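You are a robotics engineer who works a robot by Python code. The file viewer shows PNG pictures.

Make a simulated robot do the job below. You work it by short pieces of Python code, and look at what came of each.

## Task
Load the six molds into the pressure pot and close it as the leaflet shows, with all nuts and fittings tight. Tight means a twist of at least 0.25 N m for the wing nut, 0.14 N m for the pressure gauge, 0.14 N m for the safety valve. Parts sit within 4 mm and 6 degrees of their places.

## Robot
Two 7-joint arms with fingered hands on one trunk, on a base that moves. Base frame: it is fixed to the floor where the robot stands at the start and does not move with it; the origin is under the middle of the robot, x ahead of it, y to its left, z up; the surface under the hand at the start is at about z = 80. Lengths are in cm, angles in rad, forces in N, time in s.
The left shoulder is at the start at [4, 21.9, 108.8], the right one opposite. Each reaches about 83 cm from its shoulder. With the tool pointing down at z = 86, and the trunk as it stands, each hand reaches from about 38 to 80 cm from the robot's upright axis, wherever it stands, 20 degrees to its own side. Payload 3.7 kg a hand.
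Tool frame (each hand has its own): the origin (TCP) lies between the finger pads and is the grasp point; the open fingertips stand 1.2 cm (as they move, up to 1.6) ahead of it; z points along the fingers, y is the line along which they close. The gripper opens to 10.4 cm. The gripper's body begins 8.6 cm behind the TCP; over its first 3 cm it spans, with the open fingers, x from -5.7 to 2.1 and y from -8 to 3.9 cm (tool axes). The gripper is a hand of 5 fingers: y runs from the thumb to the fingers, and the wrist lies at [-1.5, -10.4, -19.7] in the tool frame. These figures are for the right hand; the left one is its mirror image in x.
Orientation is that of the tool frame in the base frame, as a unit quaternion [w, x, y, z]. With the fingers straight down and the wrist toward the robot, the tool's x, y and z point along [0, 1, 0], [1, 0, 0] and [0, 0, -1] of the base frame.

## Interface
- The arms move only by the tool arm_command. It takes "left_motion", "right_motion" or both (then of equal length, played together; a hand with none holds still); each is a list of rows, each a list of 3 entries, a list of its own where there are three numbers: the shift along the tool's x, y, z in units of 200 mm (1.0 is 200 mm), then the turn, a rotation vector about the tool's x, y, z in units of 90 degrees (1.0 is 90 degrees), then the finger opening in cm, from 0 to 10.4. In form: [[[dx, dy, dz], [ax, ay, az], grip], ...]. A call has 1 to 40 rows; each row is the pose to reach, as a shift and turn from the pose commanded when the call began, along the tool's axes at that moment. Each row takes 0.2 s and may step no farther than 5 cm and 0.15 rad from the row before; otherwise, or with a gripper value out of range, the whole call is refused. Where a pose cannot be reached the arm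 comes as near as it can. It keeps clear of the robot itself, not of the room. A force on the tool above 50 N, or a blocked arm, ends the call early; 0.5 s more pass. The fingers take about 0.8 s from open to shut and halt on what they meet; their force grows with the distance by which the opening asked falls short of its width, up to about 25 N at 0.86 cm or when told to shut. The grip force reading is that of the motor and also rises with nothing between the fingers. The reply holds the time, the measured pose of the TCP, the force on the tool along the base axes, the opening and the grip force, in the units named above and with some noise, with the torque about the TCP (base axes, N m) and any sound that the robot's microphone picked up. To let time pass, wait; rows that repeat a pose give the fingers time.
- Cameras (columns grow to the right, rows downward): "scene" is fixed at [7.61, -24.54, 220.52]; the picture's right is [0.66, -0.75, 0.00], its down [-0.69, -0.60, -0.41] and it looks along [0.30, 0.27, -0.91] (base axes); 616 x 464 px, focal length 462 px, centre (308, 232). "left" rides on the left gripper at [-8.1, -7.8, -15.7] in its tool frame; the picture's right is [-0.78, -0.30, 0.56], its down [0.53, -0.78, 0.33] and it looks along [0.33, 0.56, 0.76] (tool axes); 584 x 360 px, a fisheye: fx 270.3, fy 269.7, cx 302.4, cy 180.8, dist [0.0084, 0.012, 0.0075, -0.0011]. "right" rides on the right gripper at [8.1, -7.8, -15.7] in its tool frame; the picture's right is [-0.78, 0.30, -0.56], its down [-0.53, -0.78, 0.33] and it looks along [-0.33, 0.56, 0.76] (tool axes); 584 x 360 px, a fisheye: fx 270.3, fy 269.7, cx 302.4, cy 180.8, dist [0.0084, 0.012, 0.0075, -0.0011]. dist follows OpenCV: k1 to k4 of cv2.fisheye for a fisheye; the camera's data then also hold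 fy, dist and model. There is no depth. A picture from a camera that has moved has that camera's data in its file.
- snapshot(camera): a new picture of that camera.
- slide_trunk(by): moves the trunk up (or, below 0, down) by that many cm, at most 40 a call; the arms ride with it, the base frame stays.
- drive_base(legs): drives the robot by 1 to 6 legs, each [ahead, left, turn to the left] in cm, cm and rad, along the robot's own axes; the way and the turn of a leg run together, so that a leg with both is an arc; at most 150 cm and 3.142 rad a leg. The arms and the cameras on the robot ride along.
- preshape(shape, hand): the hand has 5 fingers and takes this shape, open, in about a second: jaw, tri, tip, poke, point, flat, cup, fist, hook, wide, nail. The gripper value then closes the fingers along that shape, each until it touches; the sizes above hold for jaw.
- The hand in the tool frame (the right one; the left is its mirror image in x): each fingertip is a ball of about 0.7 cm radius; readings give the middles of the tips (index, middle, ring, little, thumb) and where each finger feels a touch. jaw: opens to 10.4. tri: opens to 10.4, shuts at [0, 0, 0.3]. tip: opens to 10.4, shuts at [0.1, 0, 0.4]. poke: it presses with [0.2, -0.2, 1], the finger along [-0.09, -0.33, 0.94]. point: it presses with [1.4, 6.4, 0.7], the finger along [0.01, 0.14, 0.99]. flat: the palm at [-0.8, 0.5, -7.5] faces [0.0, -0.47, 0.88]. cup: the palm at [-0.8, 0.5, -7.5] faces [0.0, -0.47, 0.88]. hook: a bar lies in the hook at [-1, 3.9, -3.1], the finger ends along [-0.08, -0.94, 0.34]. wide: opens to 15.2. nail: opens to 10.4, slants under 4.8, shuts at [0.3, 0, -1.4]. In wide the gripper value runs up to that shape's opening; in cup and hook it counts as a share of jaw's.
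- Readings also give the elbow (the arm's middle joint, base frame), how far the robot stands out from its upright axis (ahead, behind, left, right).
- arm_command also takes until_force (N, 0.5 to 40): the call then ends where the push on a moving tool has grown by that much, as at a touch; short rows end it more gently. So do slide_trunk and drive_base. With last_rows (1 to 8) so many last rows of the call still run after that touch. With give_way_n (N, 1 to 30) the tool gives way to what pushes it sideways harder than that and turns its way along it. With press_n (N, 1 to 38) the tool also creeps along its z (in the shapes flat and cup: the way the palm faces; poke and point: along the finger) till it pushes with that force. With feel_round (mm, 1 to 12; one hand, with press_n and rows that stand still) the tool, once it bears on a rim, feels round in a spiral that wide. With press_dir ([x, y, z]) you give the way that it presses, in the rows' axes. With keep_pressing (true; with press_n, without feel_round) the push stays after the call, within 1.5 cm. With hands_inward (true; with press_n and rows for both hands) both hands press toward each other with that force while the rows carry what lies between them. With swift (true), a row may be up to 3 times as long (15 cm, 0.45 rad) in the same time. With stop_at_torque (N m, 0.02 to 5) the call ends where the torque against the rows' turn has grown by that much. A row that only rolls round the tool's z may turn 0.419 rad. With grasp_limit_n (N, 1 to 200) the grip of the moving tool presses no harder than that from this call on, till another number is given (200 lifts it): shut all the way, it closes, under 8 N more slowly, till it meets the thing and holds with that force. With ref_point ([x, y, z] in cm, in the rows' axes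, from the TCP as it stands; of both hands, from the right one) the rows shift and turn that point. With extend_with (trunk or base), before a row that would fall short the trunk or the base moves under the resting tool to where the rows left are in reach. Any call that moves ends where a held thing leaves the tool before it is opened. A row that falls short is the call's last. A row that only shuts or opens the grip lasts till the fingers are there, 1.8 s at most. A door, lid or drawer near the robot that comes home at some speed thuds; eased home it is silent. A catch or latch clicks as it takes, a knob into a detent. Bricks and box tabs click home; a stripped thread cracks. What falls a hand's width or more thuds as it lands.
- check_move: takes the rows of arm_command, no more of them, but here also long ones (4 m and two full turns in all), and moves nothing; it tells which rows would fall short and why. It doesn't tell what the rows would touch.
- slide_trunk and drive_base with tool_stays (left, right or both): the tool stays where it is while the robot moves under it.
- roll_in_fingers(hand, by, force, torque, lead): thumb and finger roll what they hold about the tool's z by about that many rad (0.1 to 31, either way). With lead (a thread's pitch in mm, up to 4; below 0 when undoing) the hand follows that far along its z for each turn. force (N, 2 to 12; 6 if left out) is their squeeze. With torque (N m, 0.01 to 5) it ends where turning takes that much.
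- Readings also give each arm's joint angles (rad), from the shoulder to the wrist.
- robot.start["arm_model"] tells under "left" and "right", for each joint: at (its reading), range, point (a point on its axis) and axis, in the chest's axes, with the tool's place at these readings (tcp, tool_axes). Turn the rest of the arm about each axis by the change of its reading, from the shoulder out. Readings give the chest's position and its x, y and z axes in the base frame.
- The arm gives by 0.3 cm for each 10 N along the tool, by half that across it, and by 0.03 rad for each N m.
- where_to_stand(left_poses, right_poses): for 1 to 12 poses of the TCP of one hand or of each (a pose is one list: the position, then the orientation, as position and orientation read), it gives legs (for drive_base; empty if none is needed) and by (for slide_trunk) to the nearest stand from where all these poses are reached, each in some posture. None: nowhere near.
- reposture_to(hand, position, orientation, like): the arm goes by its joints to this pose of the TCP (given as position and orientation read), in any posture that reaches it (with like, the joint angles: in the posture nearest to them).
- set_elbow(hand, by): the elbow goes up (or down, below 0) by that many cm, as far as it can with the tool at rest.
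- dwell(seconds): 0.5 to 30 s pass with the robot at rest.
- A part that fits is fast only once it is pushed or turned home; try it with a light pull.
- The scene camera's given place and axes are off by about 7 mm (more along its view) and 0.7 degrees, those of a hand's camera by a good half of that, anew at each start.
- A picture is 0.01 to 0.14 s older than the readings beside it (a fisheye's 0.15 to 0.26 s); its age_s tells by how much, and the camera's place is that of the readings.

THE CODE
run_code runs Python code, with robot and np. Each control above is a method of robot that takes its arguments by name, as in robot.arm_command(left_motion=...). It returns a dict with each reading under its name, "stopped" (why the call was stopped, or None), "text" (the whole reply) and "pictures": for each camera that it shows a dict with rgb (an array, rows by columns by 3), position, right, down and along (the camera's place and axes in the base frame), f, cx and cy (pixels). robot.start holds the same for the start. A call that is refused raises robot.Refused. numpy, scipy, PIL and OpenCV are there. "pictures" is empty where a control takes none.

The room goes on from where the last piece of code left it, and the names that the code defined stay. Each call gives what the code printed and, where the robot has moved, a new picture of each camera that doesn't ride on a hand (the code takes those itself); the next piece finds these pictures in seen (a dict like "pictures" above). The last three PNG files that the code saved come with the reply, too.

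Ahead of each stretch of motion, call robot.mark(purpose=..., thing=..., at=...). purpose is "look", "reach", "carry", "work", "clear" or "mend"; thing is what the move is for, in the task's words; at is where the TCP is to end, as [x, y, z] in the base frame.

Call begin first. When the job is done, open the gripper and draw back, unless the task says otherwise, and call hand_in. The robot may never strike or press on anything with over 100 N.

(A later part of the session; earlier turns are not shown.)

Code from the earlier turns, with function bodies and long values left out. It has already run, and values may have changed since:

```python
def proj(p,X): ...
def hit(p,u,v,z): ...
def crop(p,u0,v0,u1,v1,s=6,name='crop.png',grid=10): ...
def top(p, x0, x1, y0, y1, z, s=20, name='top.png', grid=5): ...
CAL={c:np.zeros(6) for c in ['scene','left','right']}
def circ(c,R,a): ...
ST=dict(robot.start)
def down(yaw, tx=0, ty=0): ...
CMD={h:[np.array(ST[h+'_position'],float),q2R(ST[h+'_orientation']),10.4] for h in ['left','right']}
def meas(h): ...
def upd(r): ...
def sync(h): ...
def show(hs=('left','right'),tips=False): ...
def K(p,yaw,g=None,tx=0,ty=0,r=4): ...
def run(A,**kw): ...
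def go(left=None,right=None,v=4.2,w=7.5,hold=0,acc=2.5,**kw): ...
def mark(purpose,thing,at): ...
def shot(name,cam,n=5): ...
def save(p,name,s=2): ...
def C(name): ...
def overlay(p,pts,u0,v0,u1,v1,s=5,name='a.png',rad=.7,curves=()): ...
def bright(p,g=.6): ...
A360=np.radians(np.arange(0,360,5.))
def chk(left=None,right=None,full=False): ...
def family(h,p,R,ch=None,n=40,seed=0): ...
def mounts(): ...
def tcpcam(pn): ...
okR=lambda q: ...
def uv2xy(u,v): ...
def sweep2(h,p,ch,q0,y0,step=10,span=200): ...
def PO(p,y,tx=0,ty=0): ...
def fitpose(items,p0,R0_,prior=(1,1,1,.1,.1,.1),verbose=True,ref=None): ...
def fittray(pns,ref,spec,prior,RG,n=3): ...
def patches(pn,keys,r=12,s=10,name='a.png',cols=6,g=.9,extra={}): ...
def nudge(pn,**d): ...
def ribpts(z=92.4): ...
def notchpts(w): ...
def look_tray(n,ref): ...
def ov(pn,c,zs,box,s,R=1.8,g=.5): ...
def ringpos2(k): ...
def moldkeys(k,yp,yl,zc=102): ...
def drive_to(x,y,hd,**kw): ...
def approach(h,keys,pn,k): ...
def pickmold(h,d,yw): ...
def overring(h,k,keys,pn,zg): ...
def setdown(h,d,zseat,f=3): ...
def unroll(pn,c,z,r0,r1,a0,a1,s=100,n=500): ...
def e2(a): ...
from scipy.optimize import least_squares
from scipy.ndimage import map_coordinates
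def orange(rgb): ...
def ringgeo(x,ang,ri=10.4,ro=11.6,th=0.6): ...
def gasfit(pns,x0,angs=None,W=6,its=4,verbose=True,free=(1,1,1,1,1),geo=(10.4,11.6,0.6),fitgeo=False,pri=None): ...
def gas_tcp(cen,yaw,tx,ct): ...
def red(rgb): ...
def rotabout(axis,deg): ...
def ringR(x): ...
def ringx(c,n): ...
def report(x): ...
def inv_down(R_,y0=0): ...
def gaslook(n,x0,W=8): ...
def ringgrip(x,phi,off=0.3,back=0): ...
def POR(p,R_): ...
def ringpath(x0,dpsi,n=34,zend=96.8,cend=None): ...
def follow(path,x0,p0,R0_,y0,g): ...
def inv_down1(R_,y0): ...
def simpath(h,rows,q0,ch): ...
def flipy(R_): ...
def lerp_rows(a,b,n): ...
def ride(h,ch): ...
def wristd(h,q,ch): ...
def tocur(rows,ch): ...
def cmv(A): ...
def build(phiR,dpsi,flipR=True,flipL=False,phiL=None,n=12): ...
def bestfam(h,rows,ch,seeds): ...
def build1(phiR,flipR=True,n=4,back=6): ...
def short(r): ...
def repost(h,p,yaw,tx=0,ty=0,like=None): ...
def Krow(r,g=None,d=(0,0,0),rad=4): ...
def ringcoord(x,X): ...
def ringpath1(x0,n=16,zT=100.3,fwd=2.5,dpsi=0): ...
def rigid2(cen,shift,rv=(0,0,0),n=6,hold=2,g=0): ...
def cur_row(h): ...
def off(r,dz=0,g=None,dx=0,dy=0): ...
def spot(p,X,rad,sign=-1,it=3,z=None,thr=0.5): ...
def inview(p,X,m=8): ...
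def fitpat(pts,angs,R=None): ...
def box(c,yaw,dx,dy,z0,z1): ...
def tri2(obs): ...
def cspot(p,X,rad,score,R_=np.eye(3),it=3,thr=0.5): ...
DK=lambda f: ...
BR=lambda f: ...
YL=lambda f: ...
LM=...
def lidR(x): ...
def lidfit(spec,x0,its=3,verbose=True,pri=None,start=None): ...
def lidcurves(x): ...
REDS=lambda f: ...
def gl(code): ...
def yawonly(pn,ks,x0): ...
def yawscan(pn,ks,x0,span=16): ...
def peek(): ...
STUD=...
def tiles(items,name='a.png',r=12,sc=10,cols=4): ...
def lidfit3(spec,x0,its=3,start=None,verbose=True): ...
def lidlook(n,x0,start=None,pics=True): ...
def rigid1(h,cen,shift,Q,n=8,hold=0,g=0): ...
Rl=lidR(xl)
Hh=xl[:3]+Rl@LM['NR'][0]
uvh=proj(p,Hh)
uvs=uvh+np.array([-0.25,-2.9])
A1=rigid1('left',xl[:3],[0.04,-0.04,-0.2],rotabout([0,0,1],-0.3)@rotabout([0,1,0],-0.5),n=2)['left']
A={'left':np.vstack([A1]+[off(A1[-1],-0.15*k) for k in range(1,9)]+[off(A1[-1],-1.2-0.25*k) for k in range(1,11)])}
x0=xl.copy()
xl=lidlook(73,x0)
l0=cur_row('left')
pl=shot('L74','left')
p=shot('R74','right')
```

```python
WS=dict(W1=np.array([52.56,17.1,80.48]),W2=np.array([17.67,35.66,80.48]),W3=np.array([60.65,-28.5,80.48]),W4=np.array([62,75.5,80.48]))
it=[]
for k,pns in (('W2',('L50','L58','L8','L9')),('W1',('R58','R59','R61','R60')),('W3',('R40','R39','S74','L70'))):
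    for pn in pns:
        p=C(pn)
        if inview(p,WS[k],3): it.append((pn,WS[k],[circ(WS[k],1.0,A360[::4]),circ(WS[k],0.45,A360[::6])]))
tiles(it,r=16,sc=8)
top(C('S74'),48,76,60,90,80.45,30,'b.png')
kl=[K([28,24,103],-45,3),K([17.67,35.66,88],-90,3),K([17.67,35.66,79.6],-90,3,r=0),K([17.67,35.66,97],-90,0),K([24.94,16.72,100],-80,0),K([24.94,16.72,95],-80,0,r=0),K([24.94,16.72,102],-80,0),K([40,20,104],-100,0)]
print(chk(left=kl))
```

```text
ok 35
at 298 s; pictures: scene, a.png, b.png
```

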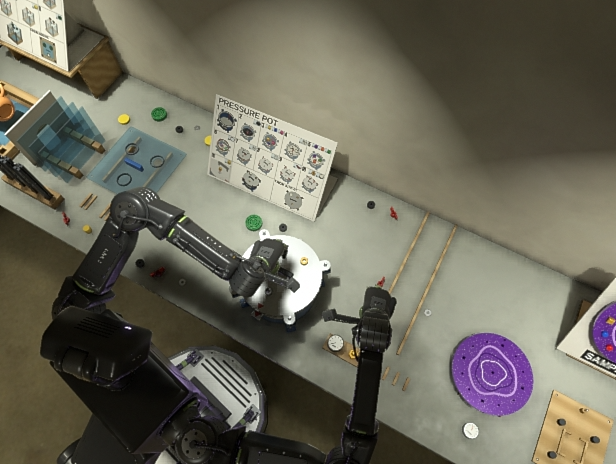

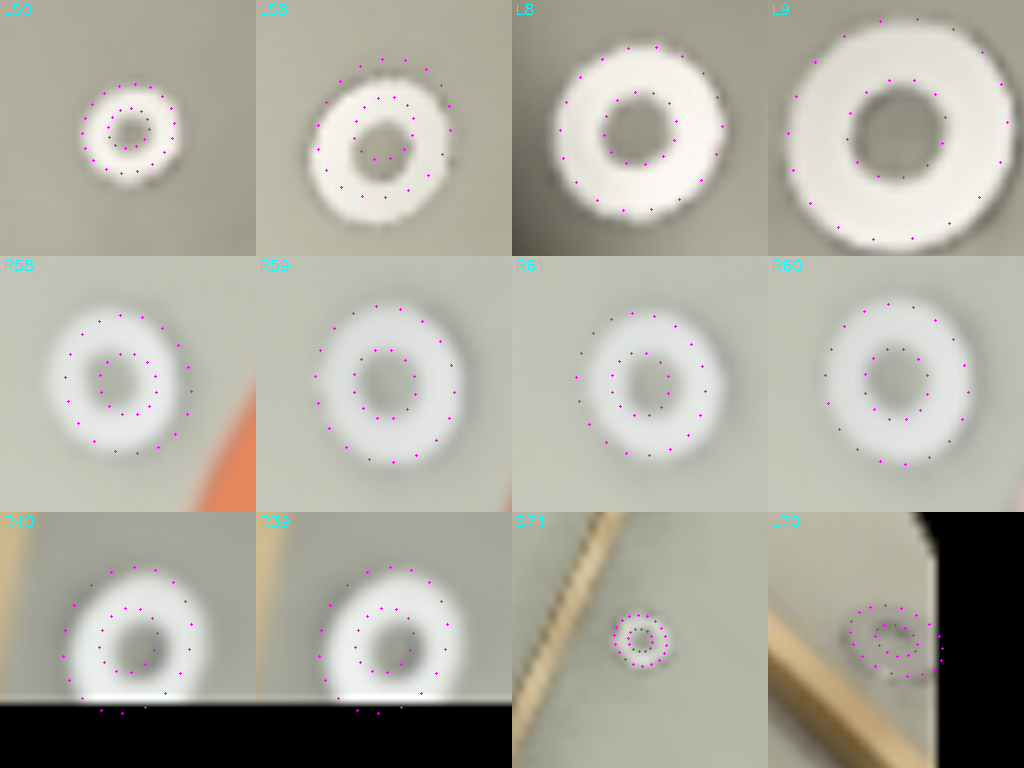

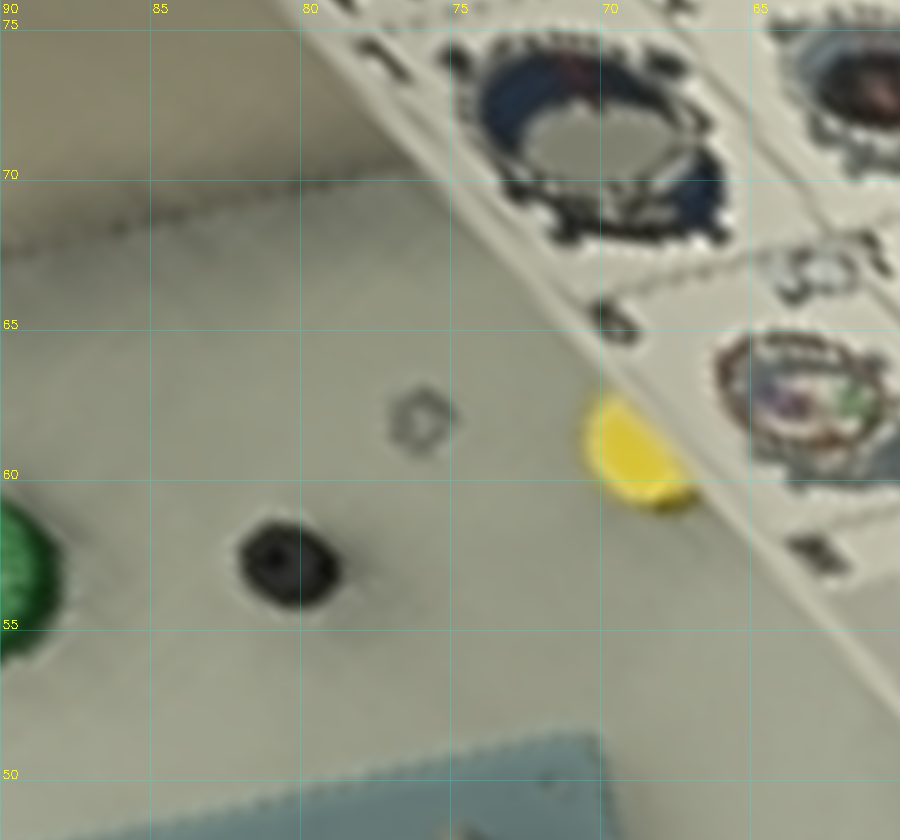

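```python
WS['W4']=np.array([61.95,75.9,80.48])
mark('reach','washer',[17.67,35.66,79.8])
upd(robot.preshape(shape='nail',hand='left')); CMD['left'][2]=10.4
kl=[K([28,24,103],-45,5,r=6),K([18.5,34.5,92],-86,3,r=4),K([17.67,35.96,84],-90,3)]
r=go(left=kl,hold=1); show('left',True)
pl=shot('L75','left'); print(tcpcam('L75')[0]); crop(pl,200,110,440,330,5,'a.png')
```

```text
t 304.0 stopped: None | base [-10.3, 15.17, -0.003] chest z 108.78
left p [17.6  35.76 83.69] ypt [-89.9   0.   -0.1] cmd-p [0.07 0.2  0.31] F [-0.3, 0.1, -0.4] T [-0.01, 0.02, -0.01] w 2.99 gf 0.0 q [ 1.65  1.44 -1.87  2.35  1.89 -0.92 -0.84] elb [0.13, 68.19, 108.78]
  tips [[-0.26, 2.15, -1.45], [0.89, -0.5, -4.68], [2.54, -0.71, -5.51], [3.63, -0.79, -6.14], [-0.22, -2.35, -1.42]]
  >> left joints allow a turn about the tool's z of: [3.316, -0.349]
[17.62 35.93 83.72]
at 304 s; pictures: scene, a.png
```

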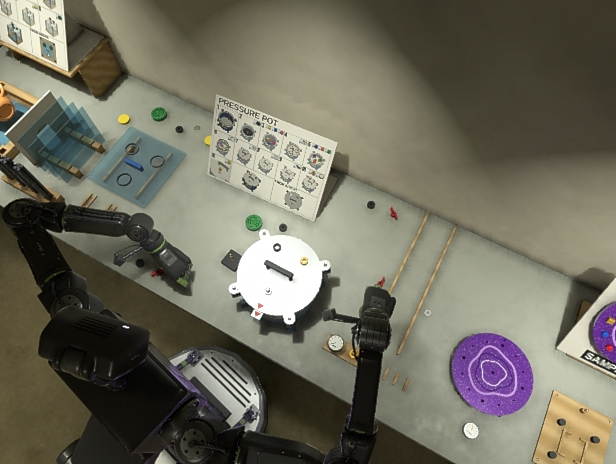

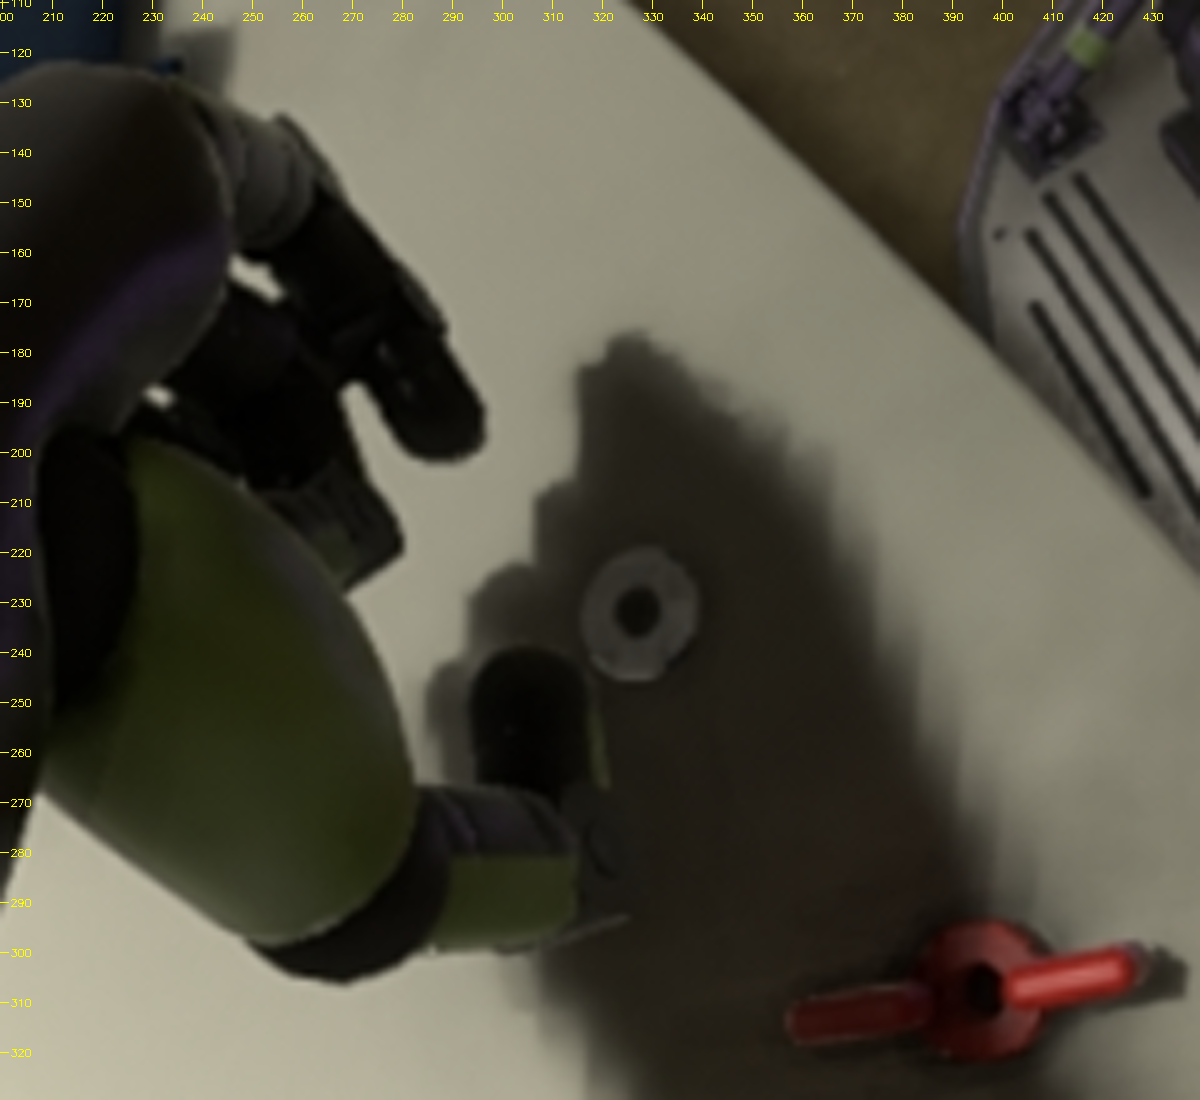

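```python
def washfit(pn,X,R_=np.eye(3),ro=1.0,ri=0.425,verbose=True,amask=None,sign=None,free=(1,1,0)):
    p=C(pn); g=p['rgb'].astype(float).mean(2); X=np.array(X,float)
    for it in range(3):
        a=np.radians(np.arange(0,360,10.)); E=np.outer(np.cos(a),R_[:,0])+np.outer(np.sin(a),R_[:,1]); pts=[]
        if sign is None:
            f=lambda r_:np.median(map_coordinates(g,proj(p,X+r_*E).T[::-1],order=1,mode='nearest'))
            sg=np.sign(f((ro+ri)/2)-(f(ro+0.3)+f(0.1))/2)
        else: sg=sign
        for r0,s_ in ((ro,-sg),(ri,sg)):
            w=0.35 if it==0 else 0.2
            rr=np.linspace(r0-w,r0+w,41)
            for j,e in enumerate(E):
                if amask is not None and r0==ro and not amask(np.degrees(a[j])): continue
                U=proj(p,X+rr[:,None]*e); v=map_coordinates(g,[U[:,1],U[:,0]],order=1,mode='nearest'); d=np.gradient(v)*s_
                if d.max()<=0: continue
                ww=np.clip(d-0.5*d.max(),0,None); pts.append((r0,X+(rr*ww).sum()/ww.sum()*e,d.max()))
        wt=np.array([q[2] for q in pts]); wt=np.clip(wt/np.median(wt),0,1)
        Q=np.array([q[1] for q in pts]); r0=np.array([q[0] for q in pts])
        def res(y): 
            c_=X+y[0]*R_[:,0]+y[1]*R_[:,1]; return np.r_[wt*(np.linalg.norm(Q-c_,axis=1)-r0-np.where(r0==ro,y[2],y[3])),y[2]*0.7,y[3]*0.7]
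        so=least_squares(res,[0,0,0,0],loss='soft_l1',f_scale=0.03); X=X+so.x[0]*R_[:,0]+so.x[1]*R_[:,1]
    if verbose: print(pn,'washer',X.round(2),'ro %.2f ri %.2f'%(ro+so.x[2],ri+so.x[3]),'med %.3f'%np.median(abs(so.fun)))
    return X
W=washfit('L75',WS['W2']); P,Rm=tcpcam('L75')
tp_=np.array(ST['left_fingertips']); mid=(tp_[0]+tp_[4])/2; print(mid)
NAILMID=np.array([-0.26,-0.08,0])
d=np.r_[(W-P-Rm@NAILMID)[:2],80.05-P[2]]; print(d)
m0=meas('left')[0]; print(CMD['left'][0]-m0)
l0=cur_row('left'); tgt=l0[:3]+d
r=go(left=[Krow(off(l0,d[2]/2,None,d[0],d[1])),Krow(off(l0,d[2],None,d[0],d[1]))],v=1.5,hold=1,until_force=4); show('left',True)
pl=shot('L76','left'); P,Rm=tcpcam('L76'); W=washfit('L76',WS['W2']); print(P,'washer in tool',(Rm.T@(W-P)).round(2)); crop(bright(pl),230,150,370,290,8,'a.png')
```

```text
L75 washer [17.62 35.78 80.48] ro 1.07 ri 0.41 med 0.012
[-0.24 -0.1  -1.44]
[ 0.25 -0.23 -3.67]
[0.07 0.2  0.31]
t 306.0 stopped: None | base [-10.3, 15.17, -0.003] chest z 108.78
left p [17.88 35.63 80.2 ] ypt [-89.9   0.   -0.1] cmd-p [0.04 0.1  0.13] F [-0.8, 0.8, 0.5] T [0.03, -0.02, -0.01] w 2.99 gf 0.2 q [ 1.56  1.4  -1.92  2.31  1.82 -0.82 -0.87] elb [1.46, 67.8, 108.25]
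  tips [[-0.26, 2.15, -1.45], [0.89, -0.5, -4.68], [2.54, -0.71, -5.51], [3.63, -0.79, -6.14], [-0.22, -2.35, -1.42]]
  >> left joints allow a turn about the tool's z of: [3.491, -0.524]
L76 washer [17.89 35.66 80.48] ro 1.00 ri 0.41 med 0.031
[17.67 35.67 80.19] washer in tool [ 0.23  0.   -0.29]
at 306 s; pictures: scene, a.png
```

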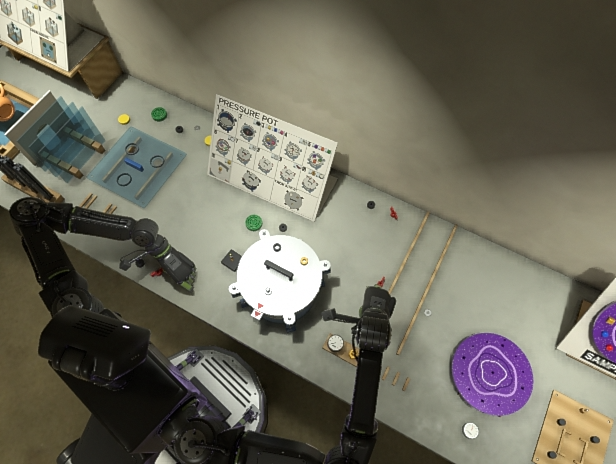

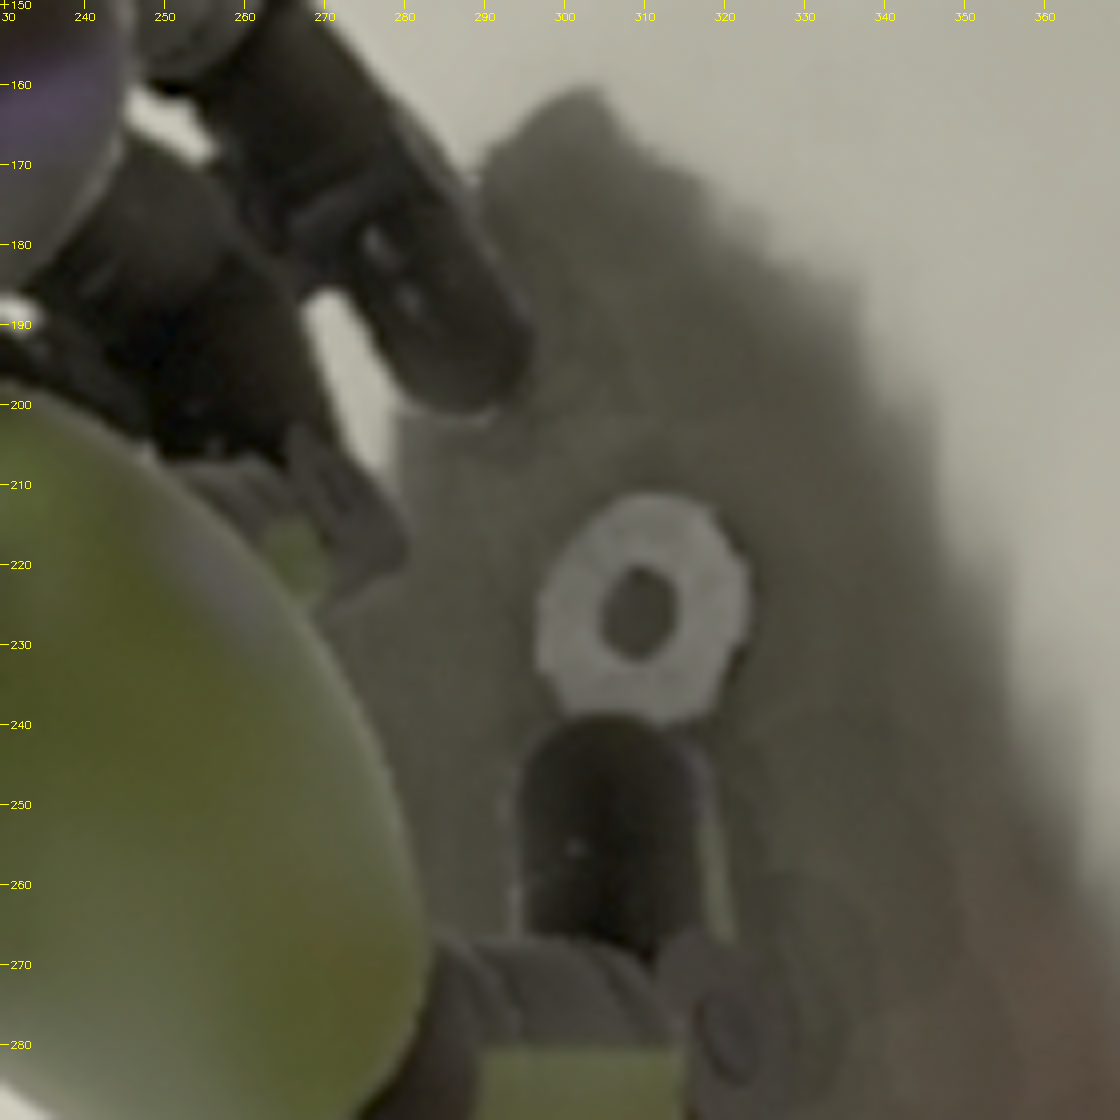

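```python
upd(robot.dwell(seconds=0.5)); show('left')
pl=shot('L77','left',n=8); P,Rm=tcpcam('L77'); W=washfit('L77',W); print(P,'washer in tool',(Rm.T@(W-P)).round(2))
tp_=np.array(ST['left_fingertips']); T_=[P+Rm@t for t in tp_[[0,4]]]
line=np.array([np.r_[(T_[0]+(T_[1]-T_[0])*t)[:2],80.48] for t in np.linspace(0,1,19)])
overlay(bright(pl),T_,230,150,370,290,8,'a.png',rad=0.58,curves=[line,circ(W,1.0,A360[::2])])
print(CAL['left'] if 'left' in CAL else CAL.keys())
```

```text
t 306.5 stopped: None | base [-10.3, 15.17, -0.003] chest z 108.78
left p [17.87 35.62 80.22] ypt [-89.9   0.    0. ] cmd-p [0.05 0.11 0.11] F [-0.7, 0.5, 0.5] T [-0.02, -0.01, 0.01] w 2.99 gf 0.2 q [ 1.56  1.4  -1.92  2.31  1.82 -0.82 -0.87] elb [1.46, 67.8, 108.25]
  >> left_mean force: [0.23, 0.21, -0.11]
  >> right_mean force: [0.1, 0.27, 0.11]
L77 washer [18.06 35.58 80.48] ro 1.02 ri 0.39 med 0.037
[17.66 35.66 80.21] washer in tool [ 0.4   0.08 -0.27]
[-0.17  0.33  0.16 -0.    0.   -0.  ]
at 307 s; pictures: scene, a.png
```

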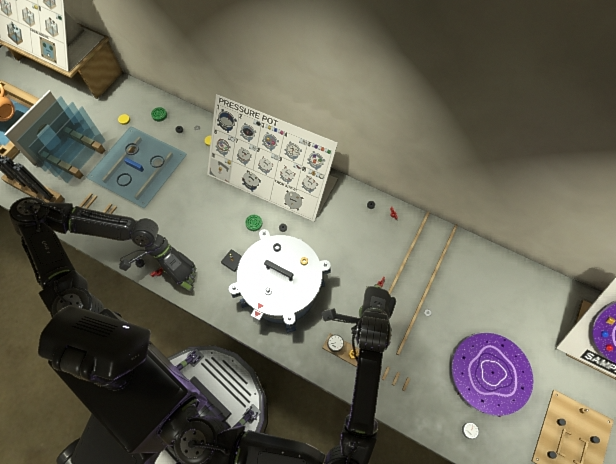

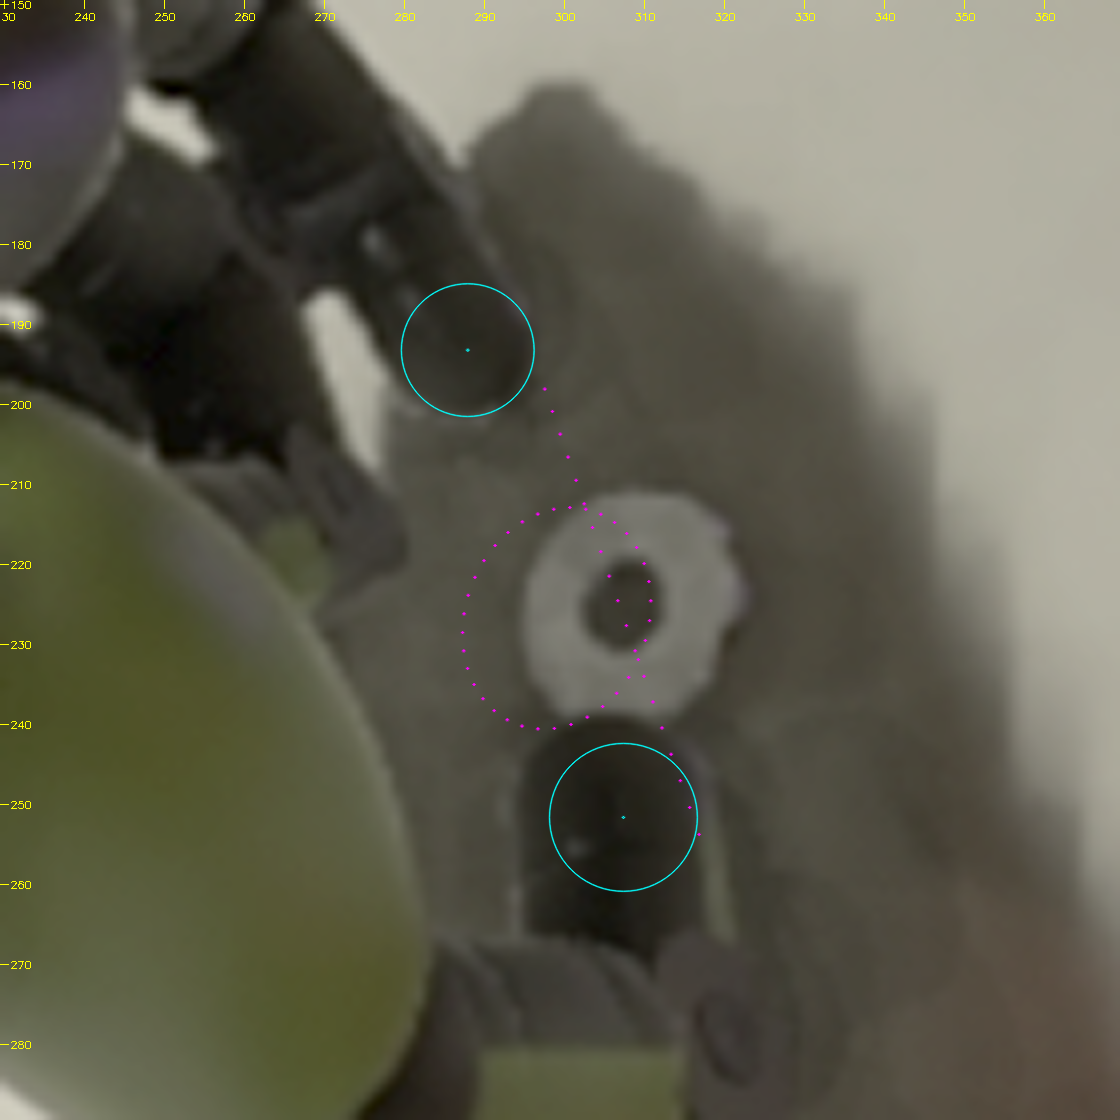

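```python
def still(h,g,n,**kw):
    r=upd(robot.arm_command(**{h+'_motion':[[[0,0,0],[0,0,0],float(g)]]*n},**kw)); sync(h); CMD[h][2]=g; return r
def nailpick(h,g0=3.0,n=4):
    still(h,g0,n,press_n=3); show(h)
    still(h,0,2,press_n=3,grasp_limit_n=5); show(h,True)
    l0=cur_row(h); run({h:np.array([off(l0,z,0) for z in (0.8,1.6,2.4,3.2,3.6,3.6)])}); show(h,True)
mark('reach','washer',[17.9,35.6,79.6])
nailpick('left')
pl=shot('L78','left'); crop(bright(pl),230,150,370,290,8,'a.png')
```

```text
t 307.8 stopped: None | base [-10.3, 15.17, -0.003] chest z 108.78
left p [17.95 35.65 79.88] ypt [-89.9   0.    0. ] cmd-p [0. 0. 0.] F [-0.3, 0.6, -0.2] T [0.01, -0.02, 0.0] w 2.99 gf 0.0 q [ 1.55  1.39 -1.92  2.3   1.81 -0.81 -0.87] elb [1.6, 68.18, 108.32]
  >> left_mean force: [0.27, 0.22, 0.01]
  >> right_mean force: [-0.21, 0.04, -0.22]
  >> left joints allow a turn about the tool's z of: [3.491, -0.524]
t 309.9 stopped: None | base [-10.3, 15.17, -0.003] chest z 108.78
left p [17.9  35.68 79.67] ypt [-89.9   0.    0. ] cmd-p [0. 0. 0.] F [-0.1, 0.0, -1.2] T [0.03, 0.0, -0.04] w 0.01 gf 4.8 q [ 1.54  1.39 -1.92  2.3   1.81 -0.81 -0.88] elb [1.6, 68.18, 108.32]
  tips [[-0.5, 0.36, -1.33], [0.91, -0.37, -5.08], [2.42, -0.64, -5.8], [3.57, -0.79, -6.37], [-0.35, -0.67, -1.47]]
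  >> left_mean force: [0.02, -0.23, 0.15]
  >> right_mean force: [-0.05, 0.08, 0.02]
  >> left joints allow a turn about the tool's z of: [3.491, -0.524]
t 311.5 stopped: None | base [-10.3, 15.17, -0.003] chest z 108.78
left p [17.91 35.5  83.25] ypt [-89.9   0.    0. ] cmd-p [-0.01  0.18  0.02] F [-0.1, -0.4, 0.0] T [0.0, -0.02, -0.03] w 0.01 gf 5.3 q [ 1.61  1.42 -1.85  2.34  1.87 -0.9  -0.83] elb [0.51, 68.11, 108.46]
  tips [[-0.5, 0.36, -1.33], [0.86, -0.27, -5.73], [2.53, -0.57, -6.38], [3.72, -0.61, -6.91], [-0.28, -0.82, -1.64]]
  >> left joints allow a turn about the tool's z of: [3.316, -0.349]
at 312 s; pictures: scene, a.png
```

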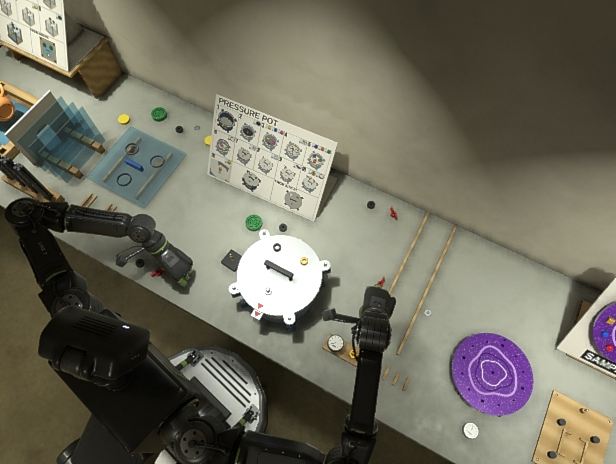

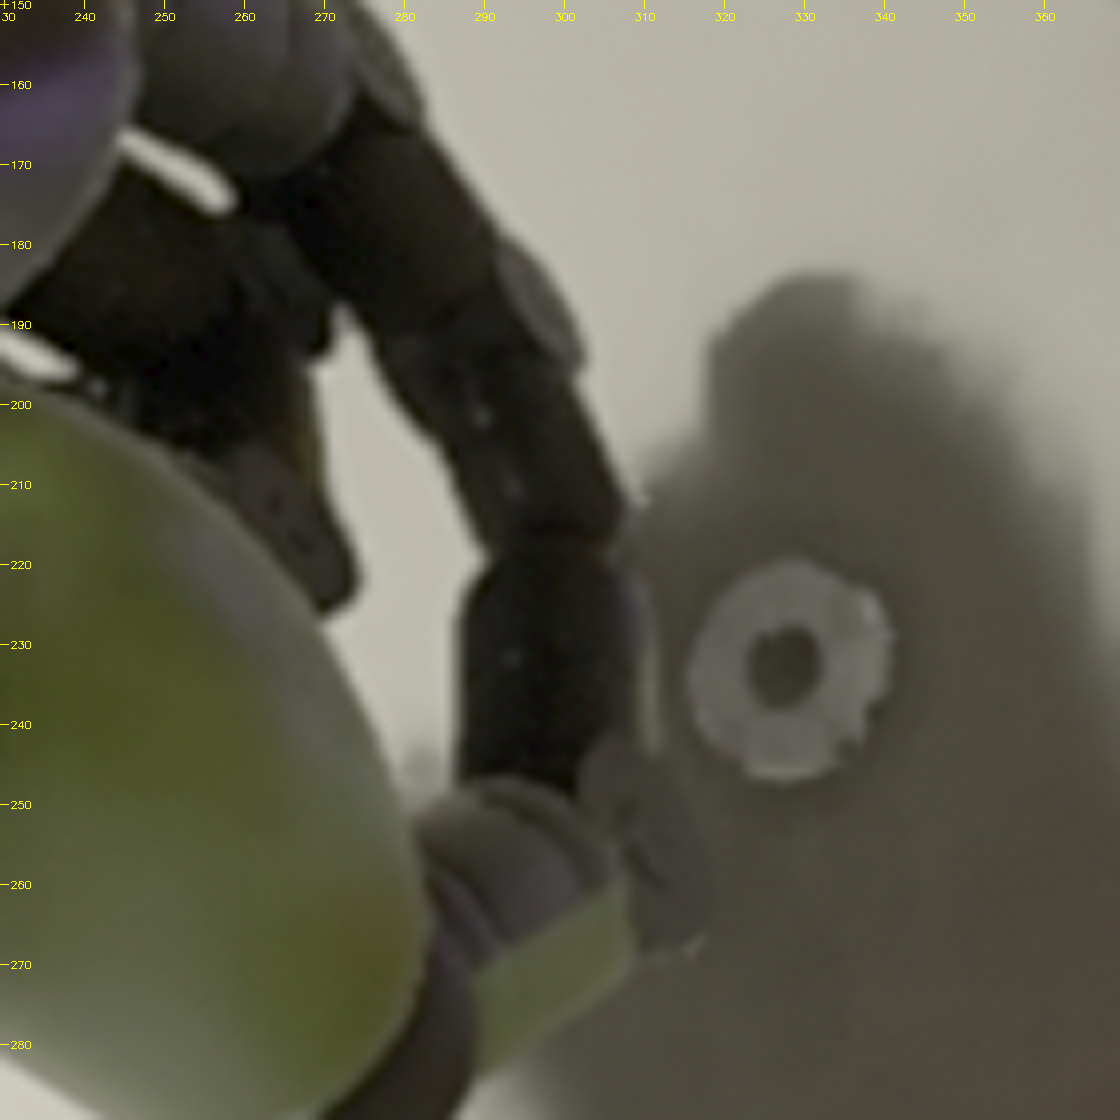

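```python
def washc(pn,z=80.48,uv=None,X0=None):
    p=C(pn); X=hit(p,*uv,z) if uv is not None else np.array(X0,float)
    Y,d,c_=cspot(p,X,0.72,DK,it=4); return Y
W=washc('L78',uv=(327.5,232.5)); P,Rm=tcpcam('L78'); print(W,P,washc('L77',uv=(307.5,225)))
d=np.r_[(W-P-Rm@NAILMID)[:2],0]; print(d)
mark('mend','washer',[17.9,35.6,79.5])
l0=cur_row('left'); z0=P[2]
rows=[off(l0,-0.3,1.6,d[0]/2,d[1]/2),off(l0,-1.2,3.0,d[0],d[1]),off(l0,-2.2,3.0,d[0],d[1]),off(l0,80.3-z0,3.0,d[0],d[1]),off(l0,80.0-z0,3.0,d[0],d[1])]
run({'left':np.array(rows)})
l0=cur_row('left')
run({'left':np.array([off(l0,-0.12*k) for k in range(1,11)])},until_force=2.5); show('left',True)
```

```text
[17.52 35.82 80.48] [17.75 35.68 83.24] [17.38 35.83 80.48]
[0.03 0.07 0.  ]
t 315.1 stopped: stopped in row 8 (left hand): the force on the tool changed by as much as was asked; the commanded pose now lies on the row's line, as far along as the tool got | base [-10.3, 15.17, -0.003] chest z 108.78
left p [17.82 35.57 79.49] ypt [-89.9   0.    0. ] cmd-p [0. 0. 0.] F [-0.5, -1.1, 0.9] T [-0.03, -0.01, -0.02] w 3.01 gf 0.0 q [ 1.51  1.4  -1.9   2.3   1.8  -0.81 -0.88] elb [1.4, 67.77, 107.65]
  tips [[-0.18, 2.21, -1.4], [0.86, -0.42, -4.69], [2.45, -0.69, -5.57], [3.75, -0.83, -6.27], [-0.08, -2.19, -1.49]]
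  >> left_touch: [[-0.58, 1.85, -0.56], -, -, -, -]
  >> left joints allow a turn about the tool's z of: [3.491, -0.524]
  >> stopped in row 8 (left hand): the force on the tool changed by as much as was asked; the commanded pose now lies on the row's line, as far along as the tool got
at 315 s; pictures: scene
```

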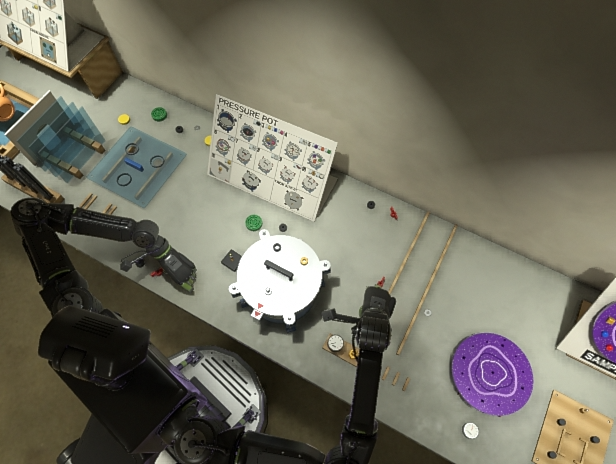

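```python
still('left',3.0,4,press_n=3); show('left',True)
pl=shot('L79','left',n=3); P,Rm=tcpcam('L79'); crop(bright(pl),230,150,370,290,8,'a.png')
W=washc('L79',z=P[2]+0.75,uv=(302,222)); print('washer in tool',(Rm.T@(W-P)).round(2))
```

```text
t 316.2 stopped: None | base [-10.3, 15.17, -0.003] chest z 108.79
left p [17.89 35.66 79.24] ypt [-89.8  -0.2  -0. ] cmd-p [0. 0. 0.] F [1.5, 1.0, 4.4] T [-0.07, 0.03, 0.01] w 3.05 gf 0.0 q [ 1.5   1.39 -1.9   2.3   1.8  -0.8  -0.88] elb [1.67, 68.03, 107.84]
  tips [[-0.17, 2.29, -1.54], [0.86, -0.42, -4.69], [2.45, -0.69, -5.57], [3.75, -0.83, -6.27], [-0.21, -2.26, -1.45]]
  >> left_mean force: [0.41, 0.09, 1.73]
  >> left_touch: [[-0.65, 1.74, -0.66], -, -, -, [-0.12, -2.26, -0.8]]
  >> right_mean force: [0.09, 0.09, 0.08]
  >> left joints allow a turn about the tool's z of: [3.491, -0.524]
washer in tool [-0.09  0.11 -0.75]
at 316 s; pictures: scene, a.png
```

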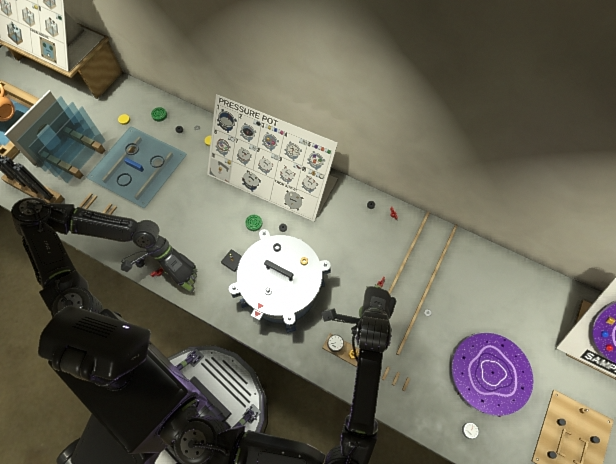

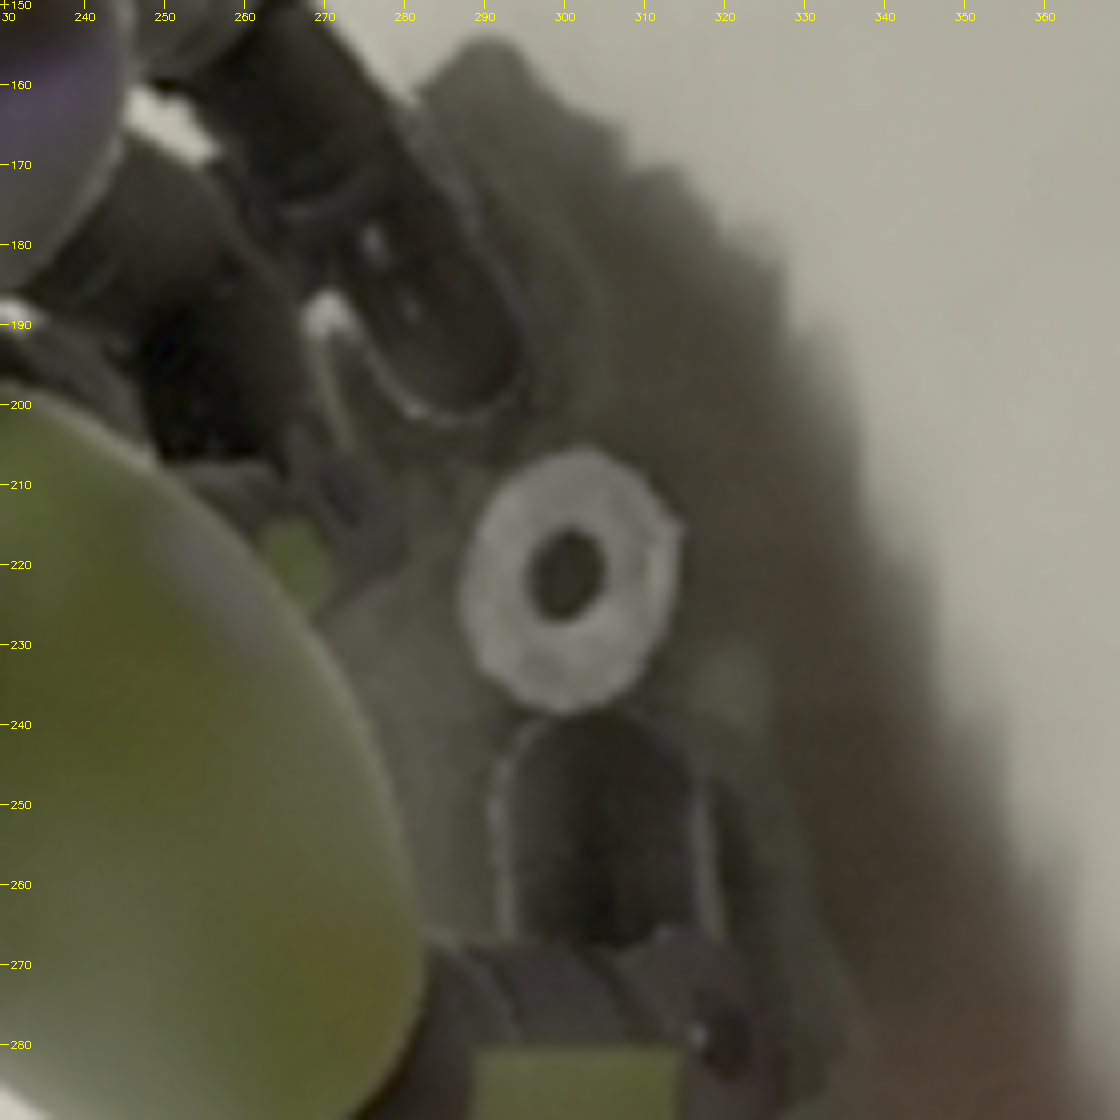

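```python
still('left',0,2,press_n=3,grasp_limit_n=5); show('left',True)
mark('carry','washer',[24.94,16.72,95.5])
l0=cur_row('left'); run({'left':np.array([off(l0,z,0) for z in (0.8,1.6,2.4,3.2,3.6,3.6,3.6)])}); show('left',True)
pl=shot('L80','left'); crop(bright(pl),230,150,370,290,8,'a.png')
```

```text
t 317.1 stopped: None | base [-10.3, 15.17, -0.003] chest z 108.78
left p [17.86 35.54 79.34] ypt [-89.8  -0.3  -0.1] cmd-p [0. 0. 0.] F [-0.3, -0.8, 6.3] T [-0.01, 0.05, 0.0] w 1.69 gf 4.1 q [ 1.5   1.39 -1.9   2.3   1.8  -0.8  -0.88] elb [1.67, 68.03, 107.84]
  tips [[-0.28, 1.44, -1.37], [0.86, -0.42, -4.69], [2.45, -0.69, -5.57], [3.75, -0.83, -6.27], [-0.24, -1.77, -1.36]]
  >> left_mean force: [0.32, -0.87, 4.19]
  >> left_touch: [[-0.47, 0.97, -0.64], -, -, -, [-0.22, -1.32, -0.64]]
  >> right_mean force: [0.0, 0.21, -0.28]
  >> left joints allow a turn about the tool's z of: [3.491, -0.524]
t 318.8 stopped: None | base [-10.3, 15.17, -0.003] chest z 108.78
left p [17.94 35.66 82.79] ypt [-89.8  -0.2  -0.1] cmd-p [-0.08 -0.12  0.15] F [-0.1, 0.7, 0.4] T [-0.04, 0.0, 0.02] w 1.53 gf 4.9 q [ 1.57  1.42 -1.82  2.33  1.87 -0.9  -0.84] elb [0.52, 68.12, 108.34]
  tips [[-0.2, 1.46, -1.33], [0.87, -0.29, -5.65], [2.5, -0.58, -6.36], [3.56, -0.59, -6.93], [-0.34, -1.67, -1.4]]
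  >> left_mean force: [0.19, -0.11, -0.15]
  >> left_touch: [[-0.18, 1.03, -0.71], -, -, -, [-0.36, -1.23, -0.74]]
  >> right_mean force: [0.14, -0.02, 0.2]
  >> left joints allow a turn about the tool's z of: [3.316, -0.524]
at 319 s; pictures: scene, a.png
```

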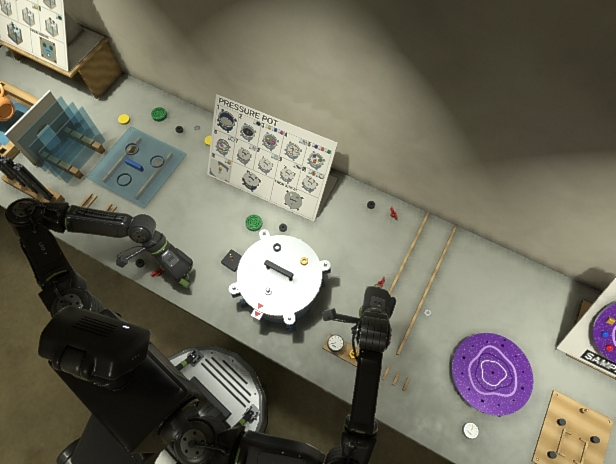

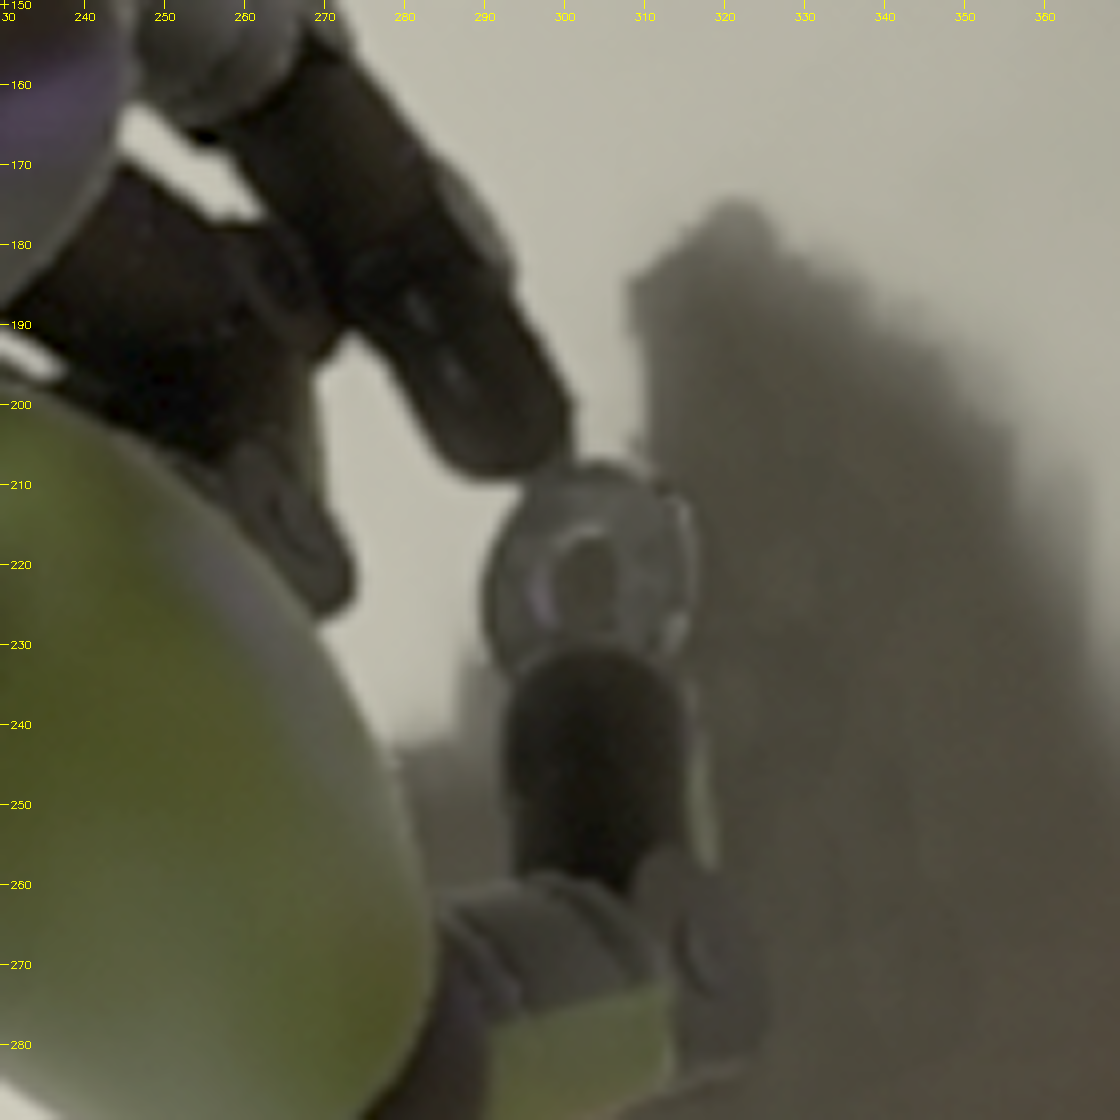

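```python
def intool(pn,uv,zt):
    p=C(pn); P,Rm=tcpcam(pn); o=Rm.T@(p['position']-P); X=hit(p,*uv,P[2]); d=Rm.T@(X-p['position']); return o+d*(zt-o[2])/d[2]
WT=intool('L80',(302.5,222.6),-0.8); print(WT)
yaw=-88
tp=STUD['NL']-down(yaw)@WT+[0,0,1.2]
r=go(left=[K([19,31,95],-89,0,r=6),K(tp+[-0.5,2,2.2],yaw,0,r=2),K(tp,yaw,0)],v=3.5,hold=2); show('left',True)
pl=shot('L81','left'); P,Rm=tcpcam('L81'); print(P)
Wn=P+Rm@WT
overlay(bright(pl),[STUD['NL']],260,180,360,280,11,'a.png',rad=0.3,curves=[circ(Wn,0.425,A360[::5]),circ(Wn,1.1,A360[::3]),circ(STUD['NL']-[0,0,1.8],1.5,A360[::3])])
```

```text
[-0.26 -0.09 -0.8 ]
t 322.2 stopped: None | base [-10.3, 15.17, -0.003] chest z 108.74
left p [25.29 16.73 97.28] ypt [-87.8   0.2   0.1] cmd-p [-0.09 -0.09  0.17] F [0.9, -0.4, -0.6] T [0.0, 0.01, 0.01] w 1.5 gf 4.9 q [ 1.88  0.7  -1.64  2.07  1.96 -0.94 -0.21] elb [18.23, 55.6, 116.57]
  tips [[-0.2, 1.46, -1.33], [0.87, -0.29, -5.65], [2.5, -0.58, -6.36], [3.56, -0.59, -6.93], [-0.34, -1.67, -1.4]]
  >> left_mean force: [0.06, -0.06, 0.09]
  >> left_touch: [[-0.18, 1.01, -0.72], -, -, -, [-0.26, -1.2, -0.78]]
  >> right_mean force: [-0.06, -0.05, 0.17]
  >> left joints allow a turn about the tool's z of: [2.967, -3.491]
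[25.12 16.87 97.13]
at 322 s; pictures: scene, a.png
```

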